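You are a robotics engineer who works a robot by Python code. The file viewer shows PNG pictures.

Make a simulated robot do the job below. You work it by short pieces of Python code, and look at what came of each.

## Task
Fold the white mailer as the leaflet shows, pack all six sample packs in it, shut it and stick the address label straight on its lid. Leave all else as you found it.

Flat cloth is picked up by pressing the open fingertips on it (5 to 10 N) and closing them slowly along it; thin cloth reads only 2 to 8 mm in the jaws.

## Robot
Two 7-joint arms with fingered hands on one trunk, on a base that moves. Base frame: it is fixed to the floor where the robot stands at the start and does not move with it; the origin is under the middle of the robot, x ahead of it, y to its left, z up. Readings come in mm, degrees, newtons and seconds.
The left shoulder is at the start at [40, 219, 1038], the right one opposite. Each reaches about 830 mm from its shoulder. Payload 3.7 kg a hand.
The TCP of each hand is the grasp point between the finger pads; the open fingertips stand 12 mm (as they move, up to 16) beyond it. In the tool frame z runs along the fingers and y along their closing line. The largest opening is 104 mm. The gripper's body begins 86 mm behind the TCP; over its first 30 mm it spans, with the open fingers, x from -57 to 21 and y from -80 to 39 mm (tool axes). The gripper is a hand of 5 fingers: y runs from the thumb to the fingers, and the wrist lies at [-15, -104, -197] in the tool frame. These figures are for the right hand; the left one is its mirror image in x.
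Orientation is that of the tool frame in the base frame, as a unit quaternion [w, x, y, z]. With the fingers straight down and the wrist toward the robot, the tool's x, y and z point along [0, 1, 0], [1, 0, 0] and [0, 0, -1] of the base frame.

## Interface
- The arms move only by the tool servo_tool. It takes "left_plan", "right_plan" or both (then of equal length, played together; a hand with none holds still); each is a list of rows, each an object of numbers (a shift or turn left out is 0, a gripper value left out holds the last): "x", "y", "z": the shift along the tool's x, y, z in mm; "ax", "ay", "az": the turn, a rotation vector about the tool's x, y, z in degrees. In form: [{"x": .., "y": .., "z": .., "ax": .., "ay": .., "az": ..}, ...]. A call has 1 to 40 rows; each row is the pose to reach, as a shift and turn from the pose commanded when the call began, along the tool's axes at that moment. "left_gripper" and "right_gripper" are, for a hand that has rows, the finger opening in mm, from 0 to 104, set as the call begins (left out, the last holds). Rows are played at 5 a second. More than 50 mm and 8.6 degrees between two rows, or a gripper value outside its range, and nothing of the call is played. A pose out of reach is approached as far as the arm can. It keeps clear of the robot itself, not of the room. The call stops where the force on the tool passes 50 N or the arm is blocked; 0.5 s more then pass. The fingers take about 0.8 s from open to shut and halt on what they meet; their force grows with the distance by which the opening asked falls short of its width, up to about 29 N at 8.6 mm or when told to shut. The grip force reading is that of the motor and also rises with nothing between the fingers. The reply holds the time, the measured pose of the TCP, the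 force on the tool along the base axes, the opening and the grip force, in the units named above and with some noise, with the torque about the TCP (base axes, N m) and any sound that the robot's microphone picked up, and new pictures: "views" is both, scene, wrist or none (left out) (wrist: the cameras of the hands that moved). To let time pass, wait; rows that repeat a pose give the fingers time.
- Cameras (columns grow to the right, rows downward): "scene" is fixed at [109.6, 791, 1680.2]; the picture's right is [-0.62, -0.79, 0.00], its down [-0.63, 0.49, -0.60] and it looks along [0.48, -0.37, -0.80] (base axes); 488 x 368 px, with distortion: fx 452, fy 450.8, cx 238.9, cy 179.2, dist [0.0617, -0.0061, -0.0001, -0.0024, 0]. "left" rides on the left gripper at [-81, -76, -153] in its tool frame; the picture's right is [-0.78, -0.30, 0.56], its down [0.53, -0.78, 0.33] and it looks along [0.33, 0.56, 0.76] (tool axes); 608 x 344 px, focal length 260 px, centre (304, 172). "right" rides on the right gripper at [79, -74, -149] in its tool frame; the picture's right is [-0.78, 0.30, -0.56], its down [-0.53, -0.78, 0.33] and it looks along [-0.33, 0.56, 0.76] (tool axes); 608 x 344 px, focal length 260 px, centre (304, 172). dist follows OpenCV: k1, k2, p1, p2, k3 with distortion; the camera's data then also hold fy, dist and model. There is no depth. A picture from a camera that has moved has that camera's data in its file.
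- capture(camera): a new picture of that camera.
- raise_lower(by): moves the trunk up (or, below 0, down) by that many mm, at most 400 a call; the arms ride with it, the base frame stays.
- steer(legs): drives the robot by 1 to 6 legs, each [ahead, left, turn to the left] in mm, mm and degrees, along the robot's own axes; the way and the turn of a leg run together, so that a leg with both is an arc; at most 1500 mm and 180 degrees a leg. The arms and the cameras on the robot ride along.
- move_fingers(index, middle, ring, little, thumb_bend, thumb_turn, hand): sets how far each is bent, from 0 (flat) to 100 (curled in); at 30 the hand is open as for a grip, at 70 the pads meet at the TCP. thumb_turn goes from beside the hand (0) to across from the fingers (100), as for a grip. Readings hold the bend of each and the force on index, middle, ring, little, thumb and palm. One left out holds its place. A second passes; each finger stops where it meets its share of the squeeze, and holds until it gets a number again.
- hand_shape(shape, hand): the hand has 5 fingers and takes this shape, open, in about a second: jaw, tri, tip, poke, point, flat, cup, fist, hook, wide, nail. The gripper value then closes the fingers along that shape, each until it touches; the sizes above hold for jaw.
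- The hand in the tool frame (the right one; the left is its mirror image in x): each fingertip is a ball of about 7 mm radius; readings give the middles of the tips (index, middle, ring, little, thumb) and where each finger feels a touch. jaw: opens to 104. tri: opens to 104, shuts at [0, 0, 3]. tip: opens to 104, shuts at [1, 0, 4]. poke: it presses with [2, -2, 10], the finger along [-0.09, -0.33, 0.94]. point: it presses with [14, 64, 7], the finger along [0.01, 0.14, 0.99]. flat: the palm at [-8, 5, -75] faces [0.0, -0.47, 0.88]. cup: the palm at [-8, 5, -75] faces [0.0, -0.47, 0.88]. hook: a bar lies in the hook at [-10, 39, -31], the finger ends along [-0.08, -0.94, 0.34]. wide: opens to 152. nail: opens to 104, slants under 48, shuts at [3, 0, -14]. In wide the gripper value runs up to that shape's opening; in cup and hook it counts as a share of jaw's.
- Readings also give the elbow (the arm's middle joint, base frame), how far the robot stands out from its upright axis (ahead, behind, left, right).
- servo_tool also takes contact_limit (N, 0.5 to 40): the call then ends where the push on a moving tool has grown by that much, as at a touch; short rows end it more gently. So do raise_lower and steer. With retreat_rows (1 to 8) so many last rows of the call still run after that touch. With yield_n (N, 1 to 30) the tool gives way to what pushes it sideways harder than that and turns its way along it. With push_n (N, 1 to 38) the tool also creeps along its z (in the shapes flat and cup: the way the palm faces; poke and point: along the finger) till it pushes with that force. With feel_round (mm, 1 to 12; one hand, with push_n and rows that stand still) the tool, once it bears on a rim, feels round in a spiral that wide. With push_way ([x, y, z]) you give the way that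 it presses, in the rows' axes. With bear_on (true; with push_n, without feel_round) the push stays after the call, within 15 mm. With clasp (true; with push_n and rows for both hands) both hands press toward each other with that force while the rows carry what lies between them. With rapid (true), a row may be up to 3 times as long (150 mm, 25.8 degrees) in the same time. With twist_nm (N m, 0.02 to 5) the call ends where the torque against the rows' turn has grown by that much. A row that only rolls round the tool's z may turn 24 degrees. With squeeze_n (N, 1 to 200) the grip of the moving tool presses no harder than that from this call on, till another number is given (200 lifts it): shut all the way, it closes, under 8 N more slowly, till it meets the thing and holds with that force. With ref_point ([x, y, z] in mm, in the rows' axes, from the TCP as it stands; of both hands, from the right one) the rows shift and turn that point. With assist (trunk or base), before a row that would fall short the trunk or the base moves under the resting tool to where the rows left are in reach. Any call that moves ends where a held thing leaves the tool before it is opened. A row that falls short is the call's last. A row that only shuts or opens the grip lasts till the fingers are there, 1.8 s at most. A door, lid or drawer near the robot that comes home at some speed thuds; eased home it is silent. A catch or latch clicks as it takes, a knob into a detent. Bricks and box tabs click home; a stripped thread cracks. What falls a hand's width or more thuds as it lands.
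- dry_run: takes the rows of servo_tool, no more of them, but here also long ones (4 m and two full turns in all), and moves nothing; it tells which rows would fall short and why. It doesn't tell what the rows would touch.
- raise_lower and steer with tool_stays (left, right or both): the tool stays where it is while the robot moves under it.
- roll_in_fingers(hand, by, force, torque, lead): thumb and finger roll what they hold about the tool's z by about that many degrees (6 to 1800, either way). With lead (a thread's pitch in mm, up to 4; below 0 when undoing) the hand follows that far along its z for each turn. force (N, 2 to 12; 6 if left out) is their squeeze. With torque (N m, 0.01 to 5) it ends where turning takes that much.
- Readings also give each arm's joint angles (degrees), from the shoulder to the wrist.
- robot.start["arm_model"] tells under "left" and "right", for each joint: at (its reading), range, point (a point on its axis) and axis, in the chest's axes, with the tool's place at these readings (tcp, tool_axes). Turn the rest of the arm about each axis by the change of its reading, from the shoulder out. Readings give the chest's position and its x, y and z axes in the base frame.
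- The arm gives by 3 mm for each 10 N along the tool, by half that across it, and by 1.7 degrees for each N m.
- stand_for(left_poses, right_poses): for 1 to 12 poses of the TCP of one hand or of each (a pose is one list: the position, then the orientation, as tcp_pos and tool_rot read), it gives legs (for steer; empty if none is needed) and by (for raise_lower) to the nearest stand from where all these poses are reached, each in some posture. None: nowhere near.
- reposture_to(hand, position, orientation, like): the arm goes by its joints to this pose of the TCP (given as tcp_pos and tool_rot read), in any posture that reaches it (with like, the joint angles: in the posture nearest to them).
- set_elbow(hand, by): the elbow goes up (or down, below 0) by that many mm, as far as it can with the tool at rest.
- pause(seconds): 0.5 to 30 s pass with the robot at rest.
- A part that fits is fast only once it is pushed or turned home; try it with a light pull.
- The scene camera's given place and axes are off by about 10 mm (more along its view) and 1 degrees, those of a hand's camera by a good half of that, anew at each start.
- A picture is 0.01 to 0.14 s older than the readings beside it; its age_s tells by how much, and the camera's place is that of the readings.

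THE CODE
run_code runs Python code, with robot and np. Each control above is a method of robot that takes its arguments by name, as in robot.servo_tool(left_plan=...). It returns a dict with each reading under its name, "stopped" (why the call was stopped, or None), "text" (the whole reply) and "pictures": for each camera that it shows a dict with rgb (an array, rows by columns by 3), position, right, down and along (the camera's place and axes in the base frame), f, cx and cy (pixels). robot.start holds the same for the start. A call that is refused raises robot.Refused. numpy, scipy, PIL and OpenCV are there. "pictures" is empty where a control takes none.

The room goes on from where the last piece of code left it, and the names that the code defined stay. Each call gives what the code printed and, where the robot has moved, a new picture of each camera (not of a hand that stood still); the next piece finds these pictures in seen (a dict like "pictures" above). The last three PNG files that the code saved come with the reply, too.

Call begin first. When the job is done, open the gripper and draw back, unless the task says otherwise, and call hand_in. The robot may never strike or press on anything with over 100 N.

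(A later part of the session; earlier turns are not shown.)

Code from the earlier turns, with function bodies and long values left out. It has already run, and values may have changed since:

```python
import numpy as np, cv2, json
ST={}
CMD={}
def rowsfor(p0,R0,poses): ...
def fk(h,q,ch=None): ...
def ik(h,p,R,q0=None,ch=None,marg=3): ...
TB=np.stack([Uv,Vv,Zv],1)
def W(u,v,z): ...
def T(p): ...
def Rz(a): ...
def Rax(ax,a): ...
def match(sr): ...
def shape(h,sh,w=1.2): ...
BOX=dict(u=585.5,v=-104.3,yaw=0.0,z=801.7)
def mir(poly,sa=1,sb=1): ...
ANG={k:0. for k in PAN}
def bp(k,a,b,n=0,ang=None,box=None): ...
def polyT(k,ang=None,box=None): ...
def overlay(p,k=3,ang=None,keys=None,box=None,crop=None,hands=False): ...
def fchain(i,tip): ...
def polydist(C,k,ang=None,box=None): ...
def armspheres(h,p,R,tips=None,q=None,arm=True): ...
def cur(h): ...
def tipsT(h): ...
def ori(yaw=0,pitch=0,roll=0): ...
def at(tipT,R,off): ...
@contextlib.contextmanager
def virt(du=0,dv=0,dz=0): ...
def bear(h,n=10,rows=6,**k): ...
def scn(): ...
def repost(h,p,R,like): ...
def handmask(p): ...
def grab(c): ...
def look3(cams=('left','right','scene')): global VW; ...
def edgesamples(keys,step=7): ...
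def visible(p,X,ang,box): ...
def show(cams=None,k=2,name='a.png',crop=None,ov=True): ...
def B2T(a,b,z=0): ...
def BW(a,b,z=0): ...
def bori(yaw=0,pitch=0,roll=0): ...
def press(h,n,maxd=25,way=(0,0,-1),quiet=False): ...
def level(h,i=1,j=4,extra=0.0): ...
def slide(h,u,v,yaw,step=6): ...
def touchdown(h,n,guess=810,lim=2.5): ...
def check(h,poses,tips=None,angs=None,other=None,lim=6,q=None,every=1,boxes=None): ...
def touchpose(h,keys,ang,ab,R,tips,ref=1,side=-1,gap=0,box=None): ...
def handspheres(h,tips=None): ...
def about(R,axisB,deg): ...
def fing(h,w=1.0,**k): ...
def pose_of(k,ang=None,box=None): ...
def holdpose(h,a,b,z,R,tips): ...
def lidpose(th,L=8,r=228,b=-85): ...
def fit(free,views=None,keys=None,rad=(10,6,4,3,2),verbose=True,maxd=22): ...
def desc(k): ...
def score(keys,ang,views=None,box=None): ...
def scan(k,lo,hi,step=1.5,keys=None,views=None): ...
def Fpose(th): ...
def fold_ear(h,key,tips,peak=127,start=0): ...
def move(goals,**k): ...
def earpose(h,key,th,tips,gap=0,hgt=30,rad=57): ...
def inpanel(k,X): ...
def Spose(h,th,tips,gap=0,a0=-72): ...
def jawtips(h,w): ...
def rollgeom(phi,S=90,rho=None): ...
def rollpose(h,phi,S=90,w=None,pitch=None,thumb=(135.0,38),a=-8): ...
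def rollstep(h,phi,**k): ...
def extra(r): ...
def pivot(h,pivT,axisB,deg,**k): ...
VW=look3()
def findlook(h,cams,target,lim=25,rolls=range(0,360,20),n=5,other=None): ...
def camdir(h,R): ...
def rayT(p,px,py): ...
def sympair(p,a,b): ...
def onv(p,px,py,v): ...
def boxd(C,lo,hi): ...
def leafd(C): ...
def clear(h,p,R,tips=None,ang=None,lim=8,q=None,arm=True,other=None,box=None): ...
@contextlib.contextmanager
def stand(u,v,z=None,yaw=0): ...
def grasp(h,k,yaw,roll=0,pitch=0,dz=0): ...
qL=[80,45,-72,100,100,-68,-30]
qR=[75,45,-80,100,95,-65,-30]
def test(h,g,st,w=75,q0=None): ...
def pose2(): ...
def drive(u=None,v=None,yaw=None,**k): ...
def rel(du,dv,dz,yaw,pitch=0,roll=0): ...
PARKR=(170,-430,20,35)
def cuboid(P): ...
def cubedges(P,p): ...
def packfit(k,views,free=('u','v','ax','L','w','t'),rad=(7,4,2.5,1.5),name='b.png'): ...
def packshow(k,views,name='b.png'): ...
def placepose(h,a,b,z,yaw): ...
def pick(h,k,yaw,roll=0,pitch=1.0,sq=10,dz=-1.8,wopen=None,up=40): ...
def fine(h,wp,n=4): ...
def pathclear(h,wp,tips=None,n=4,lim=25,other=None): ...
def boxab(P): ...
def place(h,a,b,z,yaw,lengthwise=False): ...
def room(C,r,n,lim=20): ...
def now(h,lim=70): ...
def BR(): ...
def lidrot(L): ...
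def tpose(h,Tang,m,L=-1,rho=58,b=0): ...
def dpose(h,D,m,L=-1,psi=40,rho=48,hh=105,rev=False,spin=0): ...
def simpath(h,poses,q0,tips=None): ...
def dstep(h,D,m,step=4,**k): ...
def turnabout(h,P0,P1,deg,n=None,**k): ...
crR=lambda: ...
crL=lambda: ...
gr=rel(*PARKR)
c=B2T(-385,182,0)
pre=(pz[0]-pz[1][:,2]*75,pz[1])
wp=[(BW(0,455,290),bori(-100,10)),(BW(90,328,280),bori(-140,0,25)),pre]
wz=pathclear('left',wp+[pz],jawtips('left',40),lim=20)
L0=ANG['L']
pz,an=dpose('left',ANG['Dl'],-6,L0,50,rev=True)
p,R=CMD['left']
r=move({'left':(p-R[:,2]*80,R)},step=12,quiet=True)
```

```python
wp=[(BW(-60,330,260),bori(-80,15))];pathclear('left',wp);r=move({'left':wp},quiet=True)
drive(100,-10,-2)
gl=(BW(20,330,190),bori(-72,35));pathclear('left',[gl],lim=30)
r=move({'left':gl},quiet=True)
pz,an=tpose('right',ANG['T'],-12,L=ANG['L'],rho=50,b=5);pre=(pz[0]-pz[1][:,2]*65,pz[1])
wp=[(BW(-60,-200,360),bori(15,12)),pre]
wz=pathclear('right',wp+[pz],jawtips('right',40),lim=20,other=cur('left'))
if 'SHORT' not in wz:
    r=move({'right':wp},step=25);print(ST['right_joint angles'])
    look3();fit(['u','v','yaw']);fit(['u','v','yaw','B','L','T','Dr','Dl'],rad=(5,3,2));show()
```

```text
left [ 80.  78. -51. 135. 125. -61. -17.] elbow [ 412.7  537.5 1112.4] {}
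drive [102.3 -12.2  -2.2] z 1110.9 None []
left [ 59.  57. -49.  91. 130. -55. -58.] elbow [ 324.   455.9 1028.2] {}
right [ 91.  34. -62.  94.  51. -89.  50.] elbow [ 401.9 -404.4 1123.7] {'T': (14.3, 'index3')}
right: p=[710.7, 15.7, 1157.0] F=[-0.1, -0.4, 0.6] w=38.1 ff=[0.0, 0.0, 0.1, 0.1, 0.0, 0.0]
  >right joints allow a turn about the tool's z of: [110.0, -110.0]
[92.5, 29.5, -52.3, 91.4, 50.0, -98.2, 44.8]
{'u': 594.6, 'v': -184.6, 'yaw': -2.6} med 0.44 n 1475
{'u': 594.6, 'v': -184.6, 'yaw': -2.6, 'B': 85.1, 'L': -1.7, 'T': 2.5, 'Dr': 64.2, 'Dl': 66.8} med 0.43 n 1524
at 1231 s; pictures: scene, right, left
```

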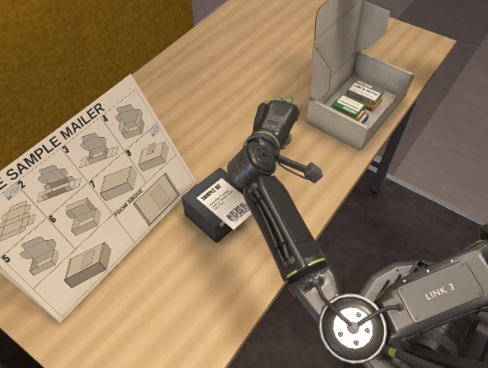

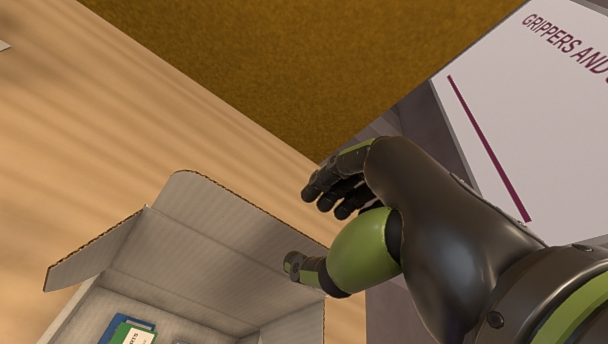

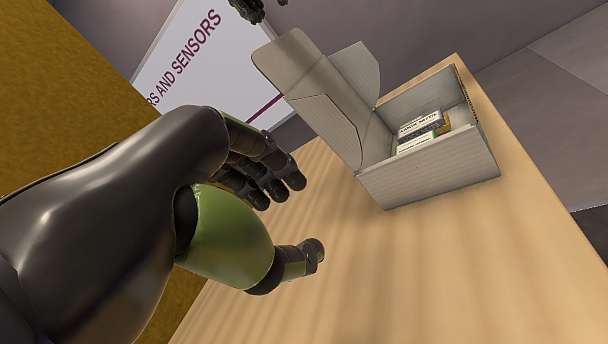

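```python
L0=ANG['L']
def tstep(t,m,step=3,L=None,**k):
    pz,an=tpose('right',t,m,L=L0 if L is None else L,rho=50,b=5)
    r=move({'right':pz},step=step,astep=3,quiet=True,**k)
    print(t,'w',r['right_width'],T(r['right_ft_force']),T(np.array(r['right_wrist_torque'])*100),r['right_finger forces'],r.get('stopped'));return r
pz,an=tpose('right',ANG['T'],-10,L=L0,rho=50,b=5)
r=move({'right':(pz[0]-pz[1][:,2]*50,pz[1])},step=10,quiet=True)
r=tstep(ANG['T'],-10,step=5,contact_limit=3)
if not r.get('stopped'):
    r=move({'right':(None,None)},hold=10,quiet=True,right_gripper=0,squeeze_n=20);print(r['right_width'],r['right_finger forces'],T(r['right_ft_force']))
    for t,m in((12,-12),(24,-12),(36,-8),(50,-3)): r=tstep(t,m)
    ANG['T']=45
    look3();scan('L',-12,20);scan('T',10,65);fit(['u','v','yaw','B','L','T'],rad=(6,4,2));show()
```

```text
2.506822186198116 w 38.1 [-0.1  0.   0.3] [5.9 2.4 2. ] [0.0, 0.0, 0.0, 0.0, 0.0, 0.0] None
0.1 [10.2, 3.8, 3.1, 3.1, 20.9, 0.1] [ 0.1 -1.1  0.5]
12 w 0.1 [-1.5 -1.9  2.5] [-3.1 14.4 31. ] [10.3, 3.8, 3.4, 4.8, 23.0, 0.0] None
24 w 0.1 [-1.9 -1.9  4.3] [-6.7 27.  28. ] [11.5, 3.9, 3.3, 5.5, 24.2, 0.0] None
36 w 0.1 [-1.  -3.5  7.7] [-6.3 24.8 35. ] [11.6, 3.9, 3.3, 6.4, 23.9, 0.0] None
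50 w 0.1 [-1.5 -3.2  9.9] [-14.    9.3  20. ] [12.3, 4.6, 3.7, 4.0, 20.4, 0.0] None
L -> 0.0 [(0.0, 2494), (10.5, -178), (13.5, -205)]
T -> 41.5 [(41.5, 852), (17.5, 283), (11.5, 256)]
{'u': 597.4, 'v': -184.5, 'yaw': -2.8, 'B': 83.4, 'L': 4.6, 'T': 37.0} med 0.42 n 1493
at 1243 s; pictures: scene, right
```

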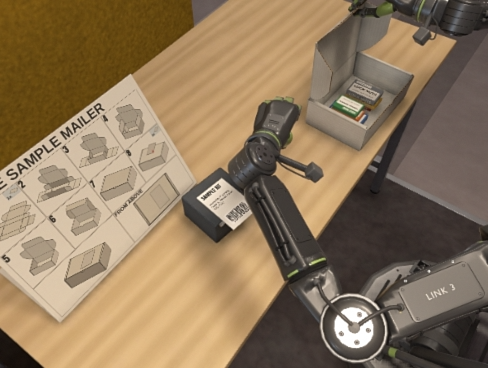

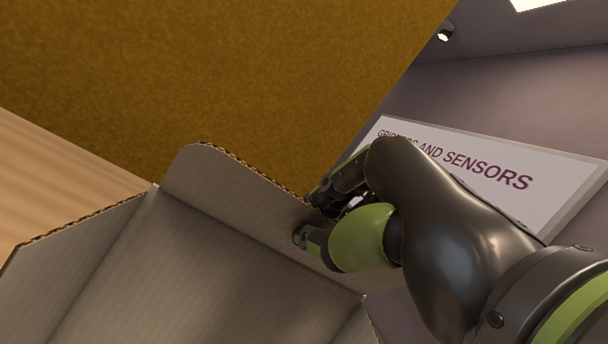

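```python
for t,m in((62,0),(75,4),(88,8)): r=tstep(t,m)
ANG['T']=80
look3();scan('L',-12,20);scan('T',55,100);fit(['u','v','yaw','B','L','T'],rad=(6,4,2));show();print(ST['right_joint angles'])
```

```text
62 w 0.1 [-1.5 -3.   7.7] [-12.6  -0.5  12. ] [13.0, 5.4, 3.4, 1.8, 18.8, 0.1] None
75 w 0.1 [-1.1 -1.8  5.5] [-18.  -1.   9.] [12.9, 5.6, 2.9, 1.1, 18.1, 0.0] None
88 w 0.1 [-1.1 -2.3  4.3] [-8.1 -2.8  4. ] [13.8, 5.3, 3.0, 0.0, 17.2, 0.1] None
L -> 0.0 [(0.0, 2830), (-7.5, 981)]
T -> 83.5 [(83.5, 1044)]
{'u': 597.2, 'v': -185.0, 'yaw': -2.9, 'B': 83.3, 'L': -1.0, 'T': 84.4} med 0.44 n 1398
[52.2, 45.3, -68.2, 124.2, -42.7, -70.9, 87.4]
at 1246 s; pictures: scene, right
```

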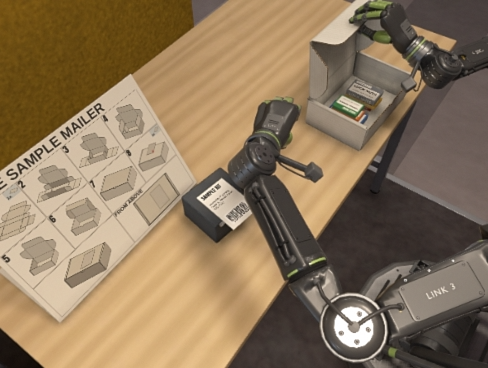

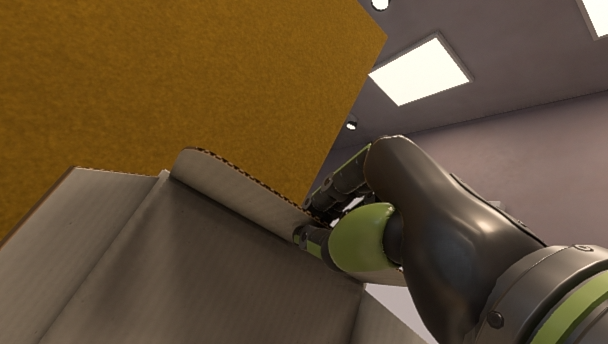

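```python
for t,m in((96,10),(102,12)): r=tstep(t,m)
ANG['T']=99;look3();scan('T',80,115);fit(['L','T'],rad=(4,2))
for t,m in((88,10),(76,6),(65,3)): r=tstep(t,m)
r=move({'right':(None,None)},hold=6,quiet=True,right_gripper=40,squeeze_n=200);print(r['right_finger forces'])
p,R=CMD['right'];r=move({'right':(p-R[:,2]*70,R)},step=12,quiet=True)
ANG['T']=64
look3();scan('L',-12,20);scan('T',45,85);fit(['u','v','yaw','B','L','T','Dl','Dr'],rad=(6,4,2));show()
```

```text
96 w 0.1 [-0.4 -1.7  5.9] [-10.6  -4.2   5. ] [14.1, 5.2, 2.9, 0.1, 17.3, 0.0] None
102 w 0.1 [-0.9 -2.3  5. ] [-12.  -9.   0.] [14.4, 5.4, 2.9, 0.0, 17.3, 0.0] None
T -> 99.5 [(99.5, 1157), (96.5, 1065), (111.5, 827)]
{'L': -1.6, 'T': 98.6} med 0.5 n 1344
88 w 0.1 [ 0.  -2.   3.3] [-6.2 -3.4  1. ] [13.3, 4.8, 2.8, 0.4, 18.5, 0.1] None
76 w 0.1 [-0.1 -1.   0.6] [-14.7   3.2   5. ] [11.3, 4.2, 2.4, 1.7, 18.9, 0.0] None
65 w 0.1 [-0.1 -1.2 -0.7] [-15.8   6.7   6. ] [8.9, 3.9, 2.4, 2.2, 18.3, 0.1] None
[0.1, 0.1, 0.0, 0.0, 0.0, 0.1]
L -> 0.0 [(0.0, 3623), (6.0, 1395), (12.0, 359)]
T -> 64.5 [(64.5, 1238), (76.5, 915), (79.5, 703)]
{'u': 596.8, 'v': -184.1, 'yaw': -2.6, 'B': 83.9, 'L': -0.6, 'T': 63.6, 'Dl': 64.6, 'Dr': 65.0} med 0.38 n 1551
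at 1256 s; pictures: scene, right
```

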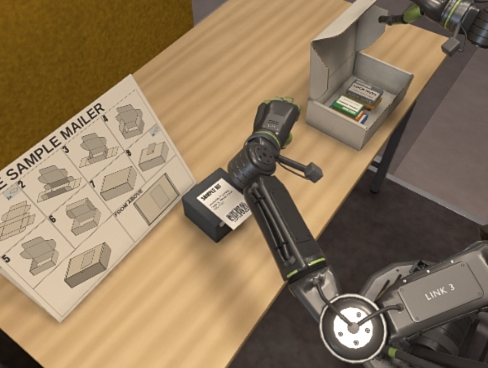

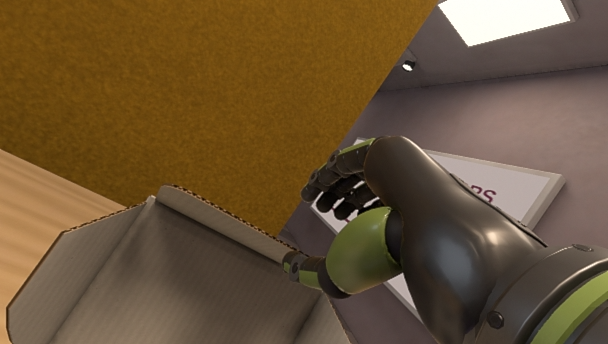

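```python
def lidang(): return ANG['B']+ANG['L']-90
def spose(h,dl,D,yaw=38,roll=18,rho=42,hh=122,w=None,back=0,follow=1.0,B=None):
    sg=1 if h=='left' else -1;k='Dl' if sg>0 else 'Dr';B=B or ANG['B']
    an={'B':B,'L':dl+90-B,'Dl':D,'Dr':D}
    R=BR()@Rax([0,1,0],-dl*follow)@Rax([1,0,0],-sg*roll)@TB.T@ori(-sg*yaw)
    X=bp(k,163.5+hh,sg*(114.5+rho),-8.35,an);Rl,tl_=pose_of('L',an);nout=-Rl[:,2]
    def gap(w):
        t=jawtips(h,w);P=X+TB.T@R@(t[0]-t[4]);return (P-bp('L',250,0,0,an))@nout-8.35
    if w is None: w=float(np.interp(0,[gap(20),gap(100)],[20,100]))
    return at(X+nout*back,R,jawtips(h,w)[4]),w,an,gap(w)
for st in ((100,-160,None,-2.6),(30,-158,None,-2.6)):
  with stand(*st):
    for h in('right',):
        w0=spose(h,0,99)[1]
        ps=[spose(h,dl,D,w=w0) for dl,D in((-3,58),(0,99),(20,99),(40,99),(58,99))]
        Q=simpath(h,[x[0] for x in ps],qR if h=='right' else qL);print(st,w0);print(np.round(Q).astype(int))
        for x,q in zip(ps,Q): print(round(x[3],1),T(x[0][0]),clear(h,*x[0],jawtips(h,w0),x[2],q=q[:7],lim=14))
```

```text
(100, -160, None, -2.6) 55.584211495927846
[[ 86  41 -72  80  98 -59   4   0   0]
 [ 86  42 -73  89  92 -55  11   0   0]
 [ 77  54 -71 114  63 -40  27   0   0]
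 [ 51  59 -59 129  20 -33  41   0   0]
 [ 16  51 -39 130 -18 -20  43   0   0]]
11.6 [ 684.5 -312.6 1014.7] {'L': (12.1, 'index3'), 'Dr': (0.4, 'thumb3')}
-0.0 [ 667.3 -284.1 1014.7] {'L': (0.6, 'index3'), 'T': (6.6, 'thumb1'), 'Dr': (0.5, 'thumb3')}
-0.0 [ 623.3 -282.1 1001.5] {'L': (0.5, 'index3'), 'T': (6.6, 'thumb1'), 'Dr': (0.6, 'thumb3')}
-0.0 [ 586.4 -280.5  974.1] {'L': (0.6, 'index3'), 'T': (6.6, 'thumb1'), 'Dr': (0.6, 'thumb3')}
0.0 [ 563.1 -279.4  939.9] {'L': (0.5, 'index3'), 'T': (6.6, 'thumb1'), 'Dr': (0.5, 'thumb3')}
(30, -158, None, -2.6) 55.584211495927846
[[ 88  28 -71  54 103 -62 -11   0   0]
 [ 88  31 -73  66  98 -57  -3   0   0]
 [ 79  46 -72  97  73 -38  13   0   0]
 [ 55  51 -59 114  32 -28  27   0   0]
 [ 25  44 -39 117   3 -14  23   0   0]]
11.6 [ 684.5 -312.6 1014.7] {'L': (12.1, 'index3'), 'Dr': (0.4, 'thumb3')}
-0.0 [ 667.3 -284.1 1014.7] {'L': (0.6, 'index3'), 'T': (6.6, 'thumb1'), 'Dr': (0.5, 'thumb3')}
-0.0 [ 623.3 -282.1 1001.5] {'L': (0.5, 'index3'), 'T': (6.6, 'thumb1'), 'Dr': (0.6, 'thumb3')}
-0.0 [ 586.4 -280.5  974.1] {'L': (0.6, 'index3'), 'T': (6.6, 'thumb1'), 'Dr': (0.6, 'thumb3')}
0.0 [ 563.1 -279.4  939.9] {'L': (0.5, 'index3'), 'T': (6.6, 'thumb1'), 'Dr': (0.5, 'thumb3')}
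at 1256 s; pictures: none, as the robot has not moved
```

```python
W0=56.
def sp(h,dl,D,back=None,**k):
    k={**dict(roll=24,follow=0.82,w=W0,hh=120),**k}
    pz,w,an,gap=spose(h,dl,D,**k)
    if back is None: pz,w,an,_=spose(h,dl,D,back=-gap,**k)
    else: pz,w,an,_=spose(h,dl,D,back=back,**k)
    return pz,an
wpR=[(BW(-40,-260,300),bori(30,20))];wpL=[(BW(-40,260,300),bori(-30,20))]
pathclear('right',wpR);pathclear('left',wpL)
r=move({'right':wpR,'left':wpL},quiet=True,left_gripper=W0,right_gripper=W0)
c=B2T(-472,0,0)
with stand(c[0],c[1],None,BOX['yaw']): print([clear(h,*CMD[h],lim=50) for h in CMD],T(CMD['left'][0]),T(CMD['right'][0]))
```

```text
right [ 73.  90. -47. 100. 113. -61. -20.] elbow [ 140.4 -550.2 1125.9] {}
left [ 88.  51. -57. 126.  68. -74.  44.] elbow [ 373.5  433.8 1119.8] {}
[{'T': (26.1, 'middle3')}, {}] [ 590.6  -80.4 1101.2] [ 564.9 -595.2 1101.8]
at 1259 s; pictures: scene, right, left
```

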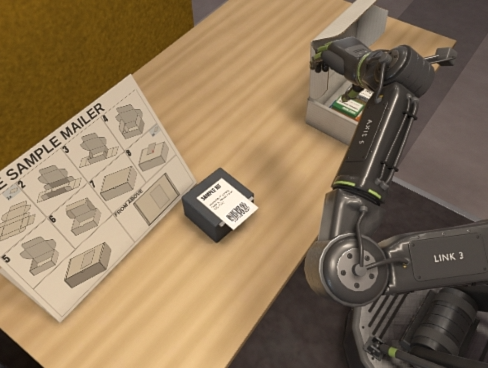

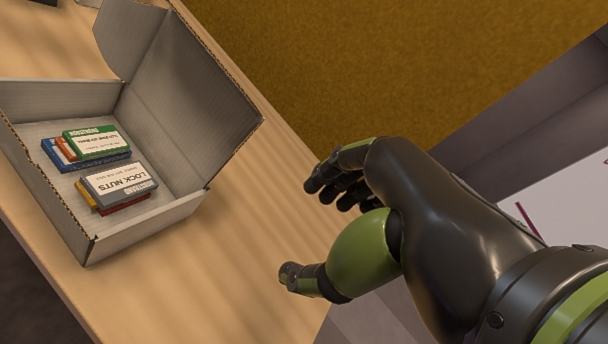

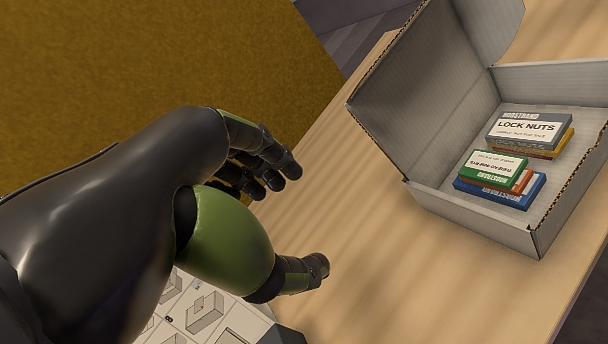

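```python
drive(float(c[0]),float(c[1]),tool_stays='both')
look3();fit(['u','v','yaw']);fit(['u','v','yaw','B','L','T','Dl','Dr','F'],rad=(5,3,2))
d0=lidang();print(d0,pose2())
AP={}
for h,sg in(('left',1),('right',-1)):
    pz,an=sp(h,d0,52,back=0);out=(pz[0]+BR()@np.array([0,sg*45,25]),pz[1])
    AP[h]=[(out[0]+BR()@np.array([0,sg*20,50]),pz[1]),out,pz]
    pathclear(h,AP[h],jawtips(h,W0),lim=15)
    ps=[sp(h,d0,D,back=0) for D in(65,80,99)]+[sp(h,dl,99) for dl in(0,20,40,58)]
    Q=simpath(h,[x[0] for x in ps],qR if h=='right' else qL);print(np.round(Q[-3:]).astype(int))
    for x,q in zip(ps,Q): print(clear(h,*x[0],jawtips(h,W0),x[1],q=q[:7],lim=14))
show()
```

```text
drive [ 124.4 -161.9   -2.2] z 1120.8 None []
{'u': 596.8, 'v': -182.8, 'yaw': -2.2} med 0.43 n 1523
{'u': 596.3, 'v': -183.0, 'yaw': -2.1, 'B': 84.0, 'L': -2.0, 'T': 64.8, 'Dl': 66.4, 'Dr': 66.3, 'F': 88.9} med 0.39 n 1530
-7.915286216821585 (np.float64(124.36221505288593), np.float64(-161.92541328383186), np.float64(-2.206836057424058))
left [ 80.  43. -64.  81. 100. -60.   4.] elbow [ 422.5  246.6 1087.7] {'L': (14.4, 'index3'), 'Dl': (10.7, 'thumb3')}
[[ 73  58 -69 117  69 -36  26   0   0]
 [ 49  63 -58 130  32 -28  39   0   0]
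 [ 18  57 -40 132   0 -18  40   0   0]]
{'L': (8.7, 'index3'), 'Dl': (0.5, 'thumb3')}
{'L': (3.3, 'index3'), 'T': (9.8, 'index2'), 'Dl': (0.5, 'thumb3')}
{'L': (0.4, 'index3'), 'T': (6.9, 'index2'), 'Dl': (0.6, 'thumb3')}
{'L': (0.5, 'index3'), 'T': (7.5, 'index2'), 'Dl': (0.6, 'thumb3')}
{'L': (0.5, 'index3'), 'T': (9.2, 'index2'), 'Dl': (0.8, 'thumb3')}
{'L': (0.5, 'index3'), 'T': (11.6, 'index2'), 'Dl': (0.9, 'thumb3')}
{'L': (0.5, 'index3'), 'T': (12.7, 'thumb1'), 'Dl': (1.0, 'thumb3')}
right [ 73.  40. -52.  81.  93. -67.   4.] elbow [ 394.9 -584.  1059.2] {'L': (14.4, 'index3'), 'Dr': (10.7, 'thumb3')}
[[ 75  59 -71 117  70 -35  25   0   0]
 [ 51  63 -59 130  32 -27  40   0   0]
 [ 18  58 -40 132   0 -17  41   0   0]]
{'L': (8.7, 'index3'), 'Dr': (0.5, 'thumb3')}
{'L': (3.3, 'index3'), 'T': (9.8, 'index2'), 'Dr': (0.5, 'thumb3')}
{'L': (0.4, 'index3'), 'T': (6.9, 'index2'), 'Dr': (0.6, 'thumb3')}
{'L': (0.5, 'index3'), 'T': (7.5, 'index2'), 'Dr': (0.6, 'thumb3')}
{'L': (0.5, 'index3'), 'T': (9.2, 'index2'), 'Dr': (0.8, 'thumb3')}
{'L': (0.5, 'index3'), 'T': (11.6, 'index2'), 'Dr': (0.9, 'thumb3')}
{'L': (0.6, 'index3'), 'T': (12.7, 'thumb1'), 'Dr': (1.0, 'thumb3')}
at 1263 s; pictures: scene
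```

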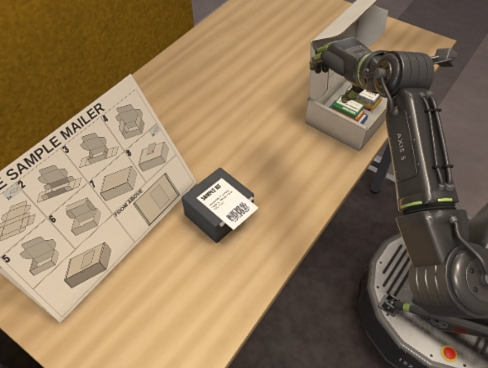

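```python
r=move({h:AP[h][:2] for h in AP},step=15,quiet=True)
r=move({h:AP[h][2] for h in AP},step=6,quiet=True)
def both(dl,D,back=None,step=3,**k):
    r=move({h:sp(h,dl,D,back=back)[0] for h in('left','right')},step=step,astep=2,quiet=True,**k)
    print(round(dl),D,*[f"| {h[0]} {T(r[h+'_ft_force'])} i{r[h+'_finger forces'][0]} m{r[h+'_finger forces'][1]} t{r[h+'_finger forces'][4]}" for h in('left','right')],r.get('stopped'));return r
for D in(64,74,84,92,99): r=both(d0,D,back=0)
ANG.update(Dl=97,Dr=97)
look3();scan('L',-12,15);fit(['u','v','yaw','B','L','Dl','Dr'],rad=(6,4,2));show()
```

```text
-8 64 | l [-0.5  0.1 -0.2] i0.0 m0.0 t0.0 | r [-0.  -0.1 -0.3] i0.0 m0.0 t0.0 None
-8 74 | l [-0.   0.2  0.4] i0.0 m0.0 t0.5 | r [ 0.2 -1.  -0.7] i0.0 m0.0 t0.8 None
-8 84 | l [-0.2  0.5  0.8] i0.0 m0.1 t0.9 | r [-0.4 -1.5  0. ] i0.0 m0.0 t1.2 None
-8 92 | l [0.  0.4 0. ] i0.1 m0.1 t1.1 | r [-0.3 -1.4 -0.4] i0.0 m0.0 t1.1 None
-8 99 | l [-0.2  2.  -0.6] i0.0 m0.0 t2.0 | r [ 0.3 -1.7 -0.4] i0.0 m0.1 t2.1 None
L -> 0.0 [(0.0, 2683), (-4.5, 537), (-9.0, 483)]
{'u': 597.4, 'v': -183.6, 'yaw': -2.1, 'B': 83.6, 'L': 0.9, 'Dl': 97.0, 'Dr': 99.3} med 0.4 n 939
at 1275 s; pictures: scene, right, left
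```

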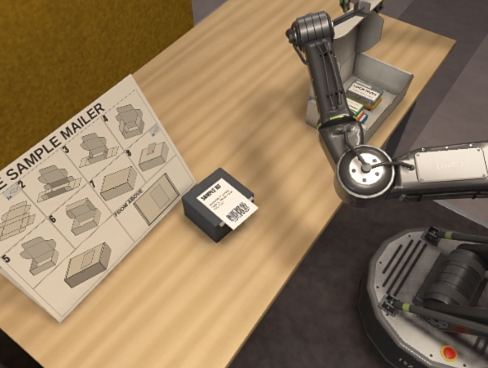

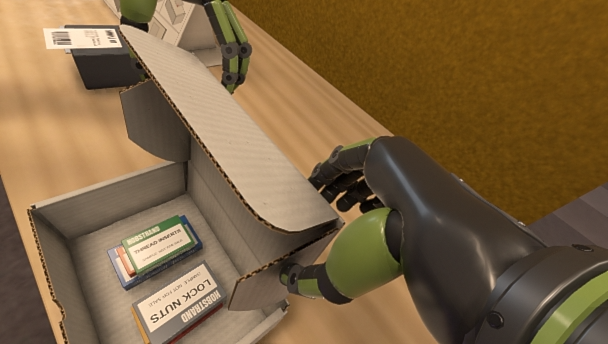

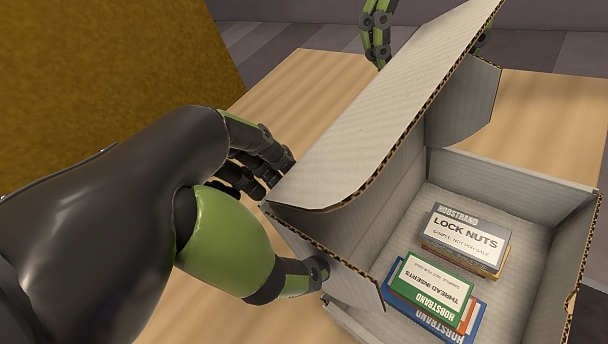

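```python
for dl in(0,8,14,20,26,32): r=both(dl,98)
ANG['L']=32+90-ANG['B']
look3();scan('L',15,55);fit(['u','v','yaw','B','L','Dl','Dr','T'],rad=(6,4,2));show();print(lidang())
```

```text
0 98 | l [-0.2  1.2  0.9] i0.0 m0.1 t1.3 | r [-0.6 -0.8  0.2] i0.0 m0.0 t1.2 None
8 98 | l [-0.8  1.5  0.8] i0.0 m0.1 t1.1 | r [-0.1 -1.4 -0.8] i0.0 m0.0 t1.6 None
14 98 | l [-0.1  0.3  1.7] i0.2 m0.0 t1.0 | r [ 0.6 -0.6  0.3] i0.6 m0.0 t1.0 None
20 98 | l [0.5 1.7 1.3] i0.5 m0.1 t1.5 | r [ 0.7 -0.5 -0.1] i1.0 m0.0 t1.1 None
26 98 | l [0.3 0.8 1.8] i0.6 m0.0 t1.1 | r [ 1.2 -1.7 -0.9] i1.4 m0.0 t1.0 None
32 98 | l [1.2 1.7 2.5] i2.1 m0.0 t1.3 | r [-0.7 -0.9  0.5] i0.1 m0.1 t1.4 None
L -> 34.5 [(34.5, 2611), (49.5, 1989), (27.0, 220)]
{'u': 596.3, 'v': -183.4, 'yaw': -2.5, 'B': 90.5, 'L': 26.4, 'Dl': 99.9, 'Dr': 97.0, 'T': 64.1} med 0.44 n 1035
26.879921565388187
at 1285 s; pictures: scene, right, left
```

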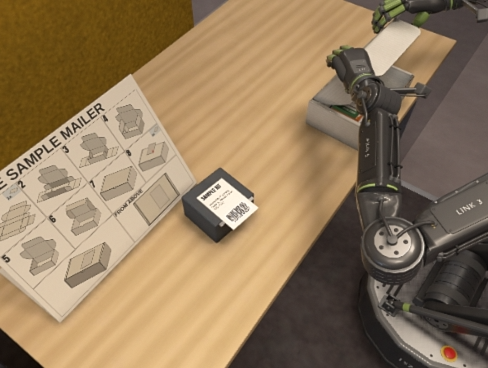

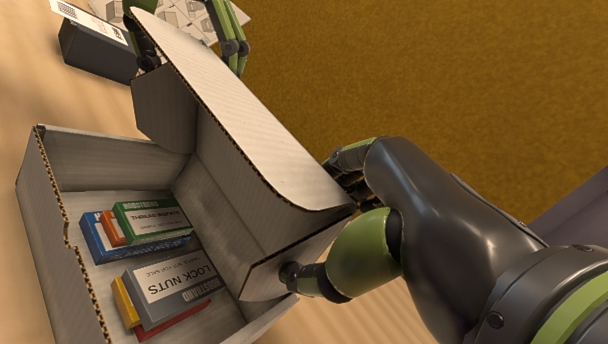

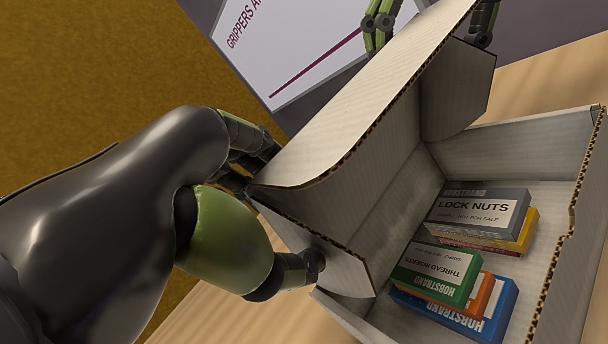

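```python
ANG['B']=90
for dl in(32,38,44,50,55): r=both(dl,96)
ANG['L']=55
look3();scan('L',35,70);fit(['u','v','yaw','B','L','Dl','Dr','T','F'],rad=(6,4,2));show();print(lidang())
```

```text
32 96 | l [1.4 0.9 0.6] i1.4 m0.0 t1.2 | r [ 1.3 -0.8 -0.4] i0.7 m0.0 t0.9 None
38 96 | l [0.4 0.2 0.4] i0.7 m0.0 t1.0 | r [ 0.6 -1.4  1.3] i1.2 m0.1 t1.0 None
44 96 | l [0.2 1.  0.3] i1.0 m0.0 t1.5 | r [ 1.4 -2.5  1.7] i1.0 m0.0 t1.3 None
50 96 | l [0.2 1.1 0.6] i0.8 m0.0 t1.2 | r [ 0.2 -1.9  0.6] i1.1 m0.1 t1.2 None
55 96 | l [-0.6  1.6  0.7] i0.7 m0.0 t1.2 | r [-1.2 -0.8  1.5] i1.1 m0.0 t1.2 None
L -> 53.0 [(53.0, 2004), (59.0, 415), (63.5, 292)]
{'u': 589.0, 'v': -184.0, 'yaw': -1.7, 'B': 91.7, 'L': 50.3, 'Dl': 95.8, 'Dr': 97.6, 'T': 63.9, 'F': 87.5} med 0.39 n 987
52.02992173899449
at 1293 s; pictures: scene, right, left
```

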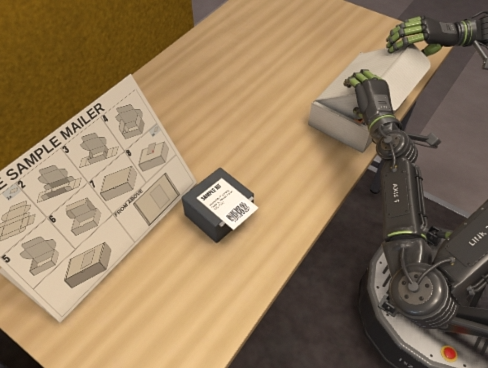

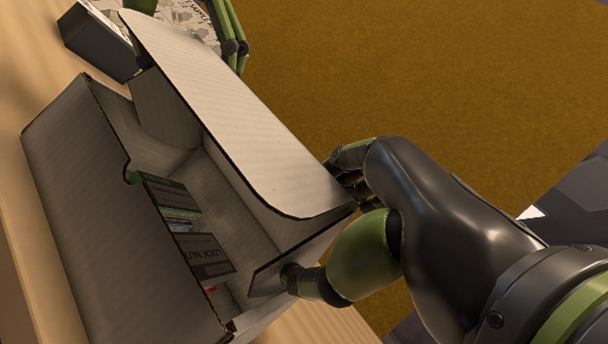

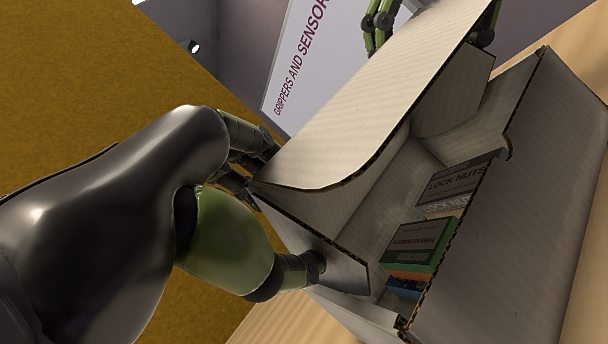

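```python
ANG.update(B=90.5,L=51.5)
for dl in(56,60): r=both(dl,95)
def both2(dl,out):
    r=move({h:(lambda pz,sg:(pz[0]+BR()@np.array([0,sg*out,0]),pz[1]))(sp(h,dl,95)[0],sg) for h,sg in(('left',1),('right',-1))},step=3,astep=2,hold=2,quiet=True)
    print(dl,*[f"| {h[0]} i{r[h+'_finger forces'][0]} m{r[h+'_finger forces'][1]} t{r[h+'_finger forces'][4]}" for h in('left','right')]);return r
both2(60,12)
for dl in(55,50,45,40,35):
    r=both2(dl,12)
    if r['left_finger forces'][0]+r['right_finger forces'][0]<0.2: break
ANG.update(L=dl,Dl=89,Dr=89)
look3();scan('L',25,70);fit(['u','v','yaw','B','L','Dl','Dr','T'],rad=(6,4,2));show();print(lidang())
```

```text
56 95 | l [ 0.6  0.8 -0.1] i0.8 m0.1 t1.0 | r [ 1.1 -0.8  0.6] i1.4 m0.0 t1.0 None
60 95 | l [0.1 0.8 2.6] i1.3 m0.0 t1.4 | r [ 0.3 -1.2 -0.7] i0.1 m0.0 t0.8 None
60 | l i0.3 m0.0 t0.0 | r i0.0 m0.0 t0.0
55 | l i0.3 m0.1 t0.0 | r i0.1 m0.0 t0.0
50 | l i0.0 m0.0 t0.1 | r i0.0 m0.1 t0.0
L -> 49.0 [(49.0, 2518), (61.0, 415), (38.5, 121)]
{'u': 585.2, 'v': -185.6, 'yaw': -1.7, 'B': 91.4, 'L': 48.1, 'Dl': 87.9, 'Dr': 86.9, 'T': 63.5} med 0.46 n 1010
49.56656850712966
at 1301 s; pictures: scene, right, left
```

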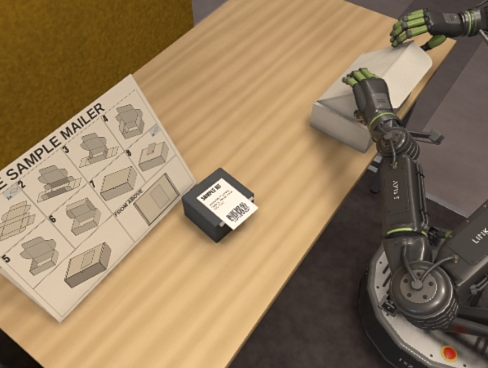

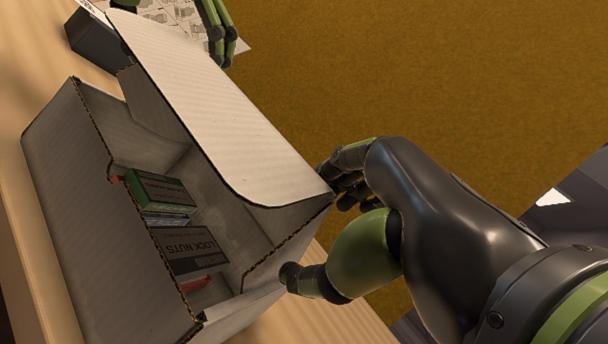

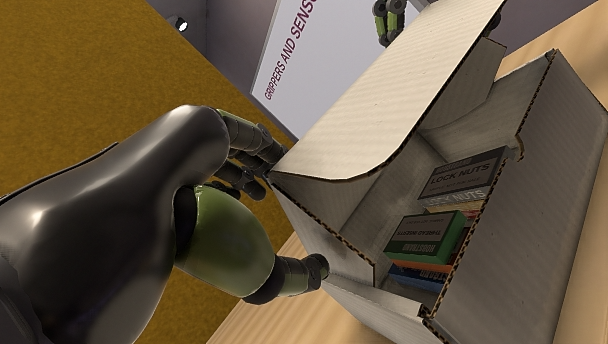

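```python
wp={h:[(CMD[h][0]+BR()@np.array([10,sg*20,15]),None),(CMD[h][0]+BR()@np.array([0,sg*110,80]),None)] for h,sg in(('left',1),('right',-1))}
r=move(wp,step=12,quiet=True)
look3();scan('L',25,70);fit(['u','v','yaw','B','L','T','F'],rad=(6,4,2));show();print(lidang())
def kpose(dl,Tang,rho=48,xf=40,b=-8,gap=0,B=None,gapT=0):
    B=B or ANG['B'];an={'B':B,'L':dl+90-B,'T':Tang}
    Ft=bp('L',322.5-xf,b,-8.35-gap,an);Th=bp('T',322.5+rho,b,-8.35-gap-gapT,an);d=Rz(-BOX['yaw'])@(Ft-Th)
    w=np.hypot(d[0],d[2])-14;pit=np.degrees(np.arctan2(d[2],d[0]));R=bori(0,pit)
    return at((Ft+Th)/2,R,[0,0,3.5]),w,pit,an
def stop_pose(gap=0,b=0,z=48,roll=6):
    R=bori(-90,0,-roll);t=jawtips('left',30)
    return at(bp('B',81.5+z,b,-8.35-gap),R,t[0])
for st in ((125,-162),(125,-80),(150,-40),(170,0)):
    with stand(*st,None,-2):
        ks=[kpose(dl,t) for dl,t in((50,64),(52,107),(66,107))]
        Q=simpath('right',[x[0] for x in ks],qR);ql,e,_=ik('left',*stop_pose(),qL);ol=armspheres('left',*stop_pose(),jawtips('left',30),ql)
        print(st,np.round(Q[:,:8]).astype(int).tolist(),np.round(ql),round(e))
print(clear('left',*stop_pose(),jawtips('left',30),q=ql,lim=20))
for x,q in zip(ks,Q): print(round(x[1]),round(x[2]),clear('right',*x[0],jawtips('right',x[1]),x[3],q=q[:7],lim=20,other=ol))
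```

```text
L -> 47.5 [(47.5, 3815), (41.5, 414), (37.0, 383)]
{'u': 589.6, 'v': -184.7, 'yaw': -1.4, 'B': 93.6, 'L': 46.3, 'T': 62.0, 'F': 84.0} med 0.48 n 982
49.87187764386607
(125, -162) [[85, 21, -76, 118, 59, -104, 88, 0], [84, 20, -92, 132, 26, -108, 101, 0], [99, 7, -123, 134, 20, -112, 132, 0]] [ 74.  14. -73.  51. 104. -74. -57.] 0
(125, -80) [[83, 37, -72, 126, 61, -101, 81, 0], [77, 39, -85, 141, 22, -102, 91, 0], [100, 22, -131, 141, 9, -107, 130, 11]] [ 76.  -0. -74.  38. 103. -72. -57.] 0
(150, -40) [[82, 46, -70, 133, 63, -100, 79, 0], [115, 38, -122, 141, 36, -83, 113, 26], [105, 15, -144, 141, 10, -110, 144, 41]] [ 75.  -2. -76.  43. 101. -68. -50.] 0
(170, 0) [[82, 56, -69, 138, 66, -97, 76, 0], [132, 41, -140, 141, 39, -65, 114, 45], [90, 35, -144, 141, -20, -110, 128, 62]] [ 75.  -6. -77.  43. 100. -66. -46.] 0
{'B': (0.6, 'index3'), 'L': (3.8, 'thumb2'), 'T': (16.8, 'fore')}
70 -5 {'L': (0.1, 'index3'), 'T': (1.0, 'thumb3')}
52 21 {'L': (0.3, 'middle3'), 'T': (0.9, 'thumb3')}
52 35 {'F': (12.1, 'thumb3'), 'L': (0.3, 'index3'), 'T': (0.9, 'thumb3')}
at 1305 s; pictures: scene, right, left
```

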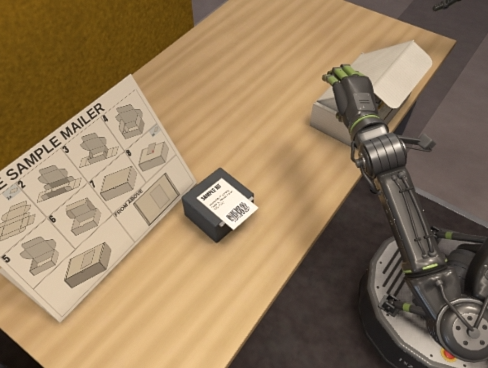

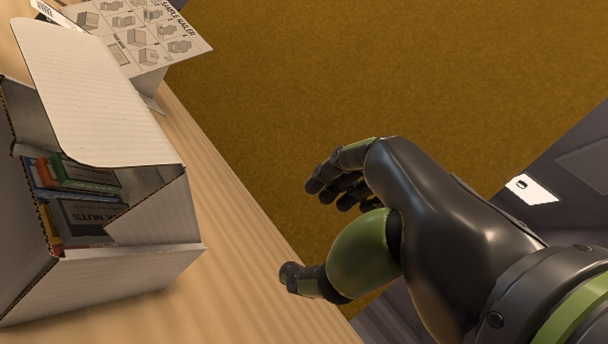

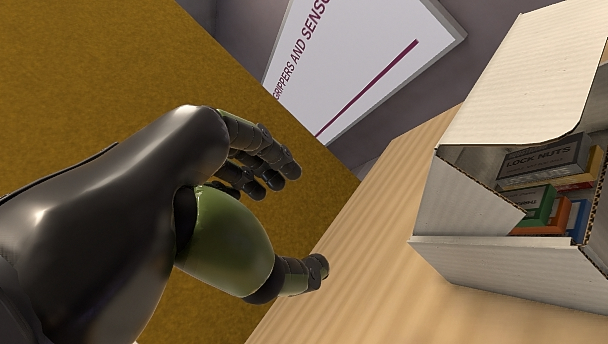

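```python
ANG.update(B=91,F=87,L=49);BOX['u']=586
fit(['u','v','yaw','L','T'],rad=(4,2))
def kpose(dl,Tang,rho=50,xf=40,b=0,gap=0,B=None,gapT=0,skew=12,roll=8):
    B=B or ANG['B'];an={'B':B,'L':dl+90-B,'T':Tang}
    Ft=bp('L',322.5-xf,b+skew,-8.35-gap,an);Th=bp('T',322.5+rho,b-skew,-8.35-gap-gapT,an);d=TB@(Ft-Th)
    y=d/np.linalg.norm(d);x=BR()@np.array([0,1.,0]);x-=y*(x@y);x/=np.linalg.norm(x);R=np.stack([x,y,np.cross(x,y)],1)@Rax([0,1,0],roll)
    # thumb at Th; index/middle ride on the lid
    w=np.linalg.norm(d)-14;Rl,_=pose_of('L',an);nout=-Rl[:,2]
    def g(w):
        t=jawtips('right',w);P=Th+(t[:3]-t[4])@R.T@TB;return ((P-Ft)@nout).min()
    w=float(np.interp(0,[g(20),g(100)],[20,100]))
    return at(Th,R,jawtips('right',w)[4]),w,np.degrees(np.arcsin(y[2])),an
def stop_pose(gap=0,b=35,z=45,roll=12,yaw=-90):
    R=bori(yaw,0,-roll);t=jawtips('left',30)
    return at(bp('B',81.5+z,b,-8.35-gap),R,t[0])
for kw in (dict(),dict(roll=8),dict(b=50,yaw=-100,roll=8)):
    sp_=stop_pose(**kw);ql,e,_=ik('left',*sp_,qL);print(kw,np.round(ql),round(e),clear('left',*sp_,jawtips('left',30),q=ql,lim=45))
ol=armspheres('left',*stop_pose(),jawtips('left',30),ik('left',*stop_pose(),qL)[0])
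ks=[kpose(dl,t) for dl,t in((50,63),(52,107),(66,107),(66,90))]
Q=simpath('right',[x[0] for x in ks],qR);print(np.round(Q).astype(int))
for x,q in zip(ks,Q): print(round(x[1]),round(x[2]),T(x[0][1][:,2]),clear('right',*x[0],jawtips('right',x[1]),x[3],q=q[:7],lim=20,other=ol))
```

```text
{'u': 586.7, 'v': -183.8, 'yaw': -1.3, 'L': 49.1, 'T': 61.6} med 0.46 n 949
{} [ 74.  14. -72.  43. 107. -81. -62.] 0 {'base': (38.0, 'index3'), 'B': (0.5, 'index3'), 'L': (6.3, 'thumb2'), 'EBl': (25.1, 'thumb2'), 'Dl': (17.9, 'thumb2'), 'Sl': (23.6, 'thumb1'), 'Rl': (19.6, 'thumb2'), 'Il': (19.9, 'thumb2'), 'table': (36.3, 'middle3')}
{'roll': 8} [ 74.  18. -72.  51. 106. -77. -60.] 0 {'base': (38.0, 'index3'), 'B': (0.5, 'index3'), 'L': (3.8, 'thumb2'), 'EBl': (24.0, 'thumb2'), 'Dl': (16.3, 'thumb1'), 'Sl': (22.6, 'thumb1'), 'Rl': (18.1, 'thumb2'), 'Il': (18.3, 'thumb2'), 'table': (37.5, 'middle3')}
{'b': 50, 'yaw': -100, 'roll': 8} [ 75.  13. -71.  39. 107. -86. -74.] 0 {'base': (38.0, 'index3'), 'B': (-0.9, 'index2'), 'L': (1.5, 'index1'), 'EBl': (19.6, 'thumb2'), 'Dl': (16.0, 'thumb2'), 'Sl': (17.4, 'thumb2'), 'Rl': (16.9, 'thumb2'), 'Il': (17.3, 'thumb2'), 'table': (37.5, 'middle3')}
[[ 79  28 -70 120  61 -89  72   0   0]
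 [ 74  31 -82 134  23 -86  76   0   0]
 [ 66  31 -94 138  -7 -89  80   0   0]
 [ 68  30 -87 138   9 -90  80   0   0]]
77 -5 [-0.1  0.1 -1. ] {'L': (0.6, 'index3'), 'T': (0.5, 'thumb3')}
60 21 [ 0.3  0.1 -0.9] {'L': (0.5, 'index3'), 'T': (0.6, 'thumb3')}
60 34 [ 0.6  0.1 -0.8] {'F': (9.5, 'thumb3'), 'L': (0.5, 'index3'), 'T': (0.6, 'thumb3')}
68 25 [ 0.4  0.1 -0.9] {'F': (15.9, 'thumb3'), 'L': (0.6, 'index3'), 'T': (0.6, 'thumb3')}
at 1305 s; pictures: none, as the robot has not moved
```

```python
g0=stop_pose(gap=14);wpL=[(BW(130,190,150),bori(-80,0,-12)),(g0[0]+BR()@np.array([15,0,60]),g0[1]),g0]
wz=pathclear('left',wpL,jawtips('left',30),lim=20)
k0=kpose(lidang(),ANG['T'],gap=7);pz=k0[0]
wpR=[(BW(-90,-90,290),bori(25,0,8)),(pz[0]-pz[1][:,2]*65,pz[1]),pz]
ol=armspheres('left',*g0,jawtips('left',30),ik('left',*g0,qL)[0])
wz2=pathclear('right',wpR,jawtips('right',k0[1]),lim=20,other=ol);print(k0[1])
if 'SHORT' not in wz and 'SHORT' not in wz2:
    r=move({'left':wpL},step=20,left_gripper=30)
    r=move({'right':wpR[:2]},step=20,right_gripper=float(k0[1]))
    look3();fit(['u','v','yaw','L','T'],rad=(5,3,2));show()
```

```text
left [ 70.   6. -45.  33.  82. -91. -66.] elbow [ 475.    59.6 1036.4] {'B': (14.5, 'index3')}
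right [-63. 144.  70. 124.  75. -53.  83.] elbow [ 390.3 -565.8 1247.4] {'SHORT': (25, 5, array([ 540.3, -182.9,  979.5])), 'L': (7.6, 'index3'), 'T': (7.6, 'thumb3')}
84.00971476981317
at 1305 s; pictures: none, as the robot has not moved
```

```python
print(ST['right_joint angles'])
r=move({'left':wpL},step=20,left_gripper=30);print(ST['left_joint angles'])
wpR[0]=(BW(-40,-120,270),bori(30,0,8))
print(robot.dry_run(right_plan=rowsfor(*CMD['right'],wpR))['text'][:600])
r=move({'right':wpR[:1]},step=20,right_gripper=float(k0[1]));print(ST['right_joint angles'])
wz2=pathclear('right',wpR[1:],jawtips('right',k0[1]),lim=20,other=cur('left'))
```

```text
[15.9, 96.4, -27.5, 129.8, 46.6, 6.9, 30.5]
left: p=[707.5, 69.1, 849.2] F=[0.5, 0.8, -0.9] w=27.9 ff=[0.1, 0.0, 0.0, 0.0, 0.1, 0.0]
  >left joints allow a turn about the tool's z of: [10.0, -170.0]
[69.7, 7.0, -47.9, 35.3, 84.9, -90.0, -64.5]
right hand would fall short: row 2, 3 (row 2: joint 1, 2 at its end (1 is at the shoulder); short by 7.0 mm and 1.0 degrees; another posture of the arm reaches the last pose; with assist the robot looks for a place from which the rows are in reach)
right fingertips at the last pose, as now bent (base frame): [[598.0, -2.0, 974.0], [606.0, -17.0, 971.0], [614.0, -32.0, 972.0], [625.0, -44.0, 983.0], [539.0, -42.0, 981.0]]
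right: p=[608.6, -139.2, 1071.4] F=[0.2, 0.0, -0.4] w=83.1 ff=[0.0, 0.1, 0.1, 0.0, 0.0, 0.0]
  >right joints allow a turn about the tool's z of: [70.0, -110.0]
[-27.4, 136.9, 40.3, 119.6, 116.9, -36.4, 29.5]
right [-63. 144.  70. 124.  76. -54.  84.] elbow [ 393.7 -564.9 1245.1] {'SHORT': (23, 5, array([ 540.3, -182.9,  979.5])), 'L': (7.6, 'index3'), 'T': (7.6, 'thumb3')}
at 1314 s; pictures: scene, right, left
```

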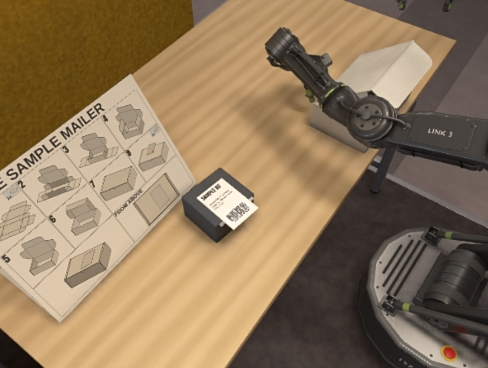

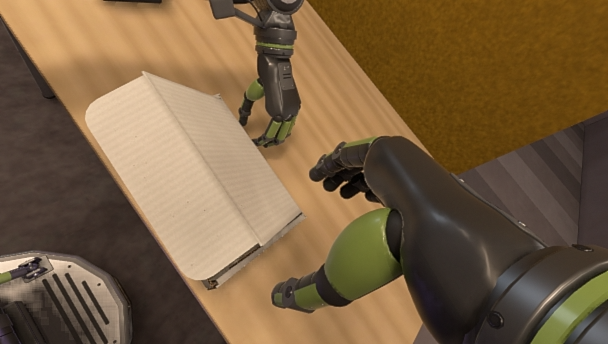

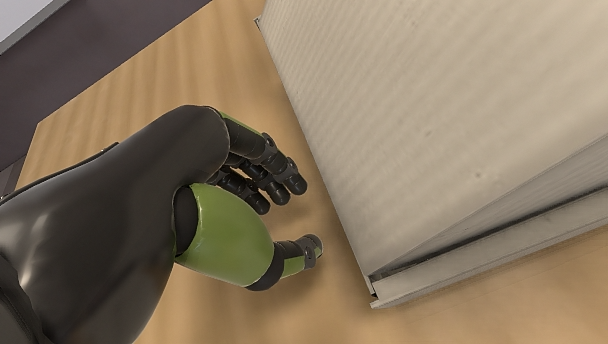

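```python
gs=(W(520,-480,1120),ori(55,0,5))
r=move({'right':gs},step=25);print(ST['right_joint angles'],T(ST['right_elbow']))
q,e,ea=ik('right',*gs,[90,80,-60,110,110,-80,0]);print(q,e,T(fk('right',q)[2][3]))
if ST['right_joint angles'][2]>-25: repost('right',*gs,[90,80,-60,110,110,-80,0])
wz2=pathclear('right',wpR,jawtips('right',k0[1]),lim=20,other=cur('left'))
print(T(ST['left_tcp_pos']),T(ST['left_ft_force']),ST['chest position'])
```

```text
right: p=[631.6, -315.4, 1119.8] F=[0.1, -0.3, -0.4] w=83.1 ff=[0.0, 0.0, 0.0, 0.0, 0.0, 0.1]
  >right joints allow a turn about the tool's z of: [160.0, -90.0]
[-27.9, 111.0, 48.0, 99.3, 135.1, -74.6, -30.6] [ 216.  -677.1 1237.4]
[ 93.4  70.5 -58.   99.4 116.5 -91.6 -17.8] 0.000721303914559967 [ 267.6 -684.4 1147.4]
right: p=[633.8, -315.5, 1119.6] F=[-0.4, -0.1, 0.3] w=83.1 ff=[0.1, 0.1, 0.0, 0.1, 0.0, 0.0]
[71.2, 60.2, -24.8, 99.3, 105.9, -105.5, -12.5]
right [  71.   23.  -59.  119.   57. -100.   69.] elbow [ 439.4 -505.6 1042.6] {'L': (7.6, 'index3'), 'T': (7.6, 'thumb3')}
[ 697.1 -131.1  848.5] [ 0.5 -0.9  0. ] [167.9, -121.9, 1131.2]
at 1321 s; pictures: scene, right
```

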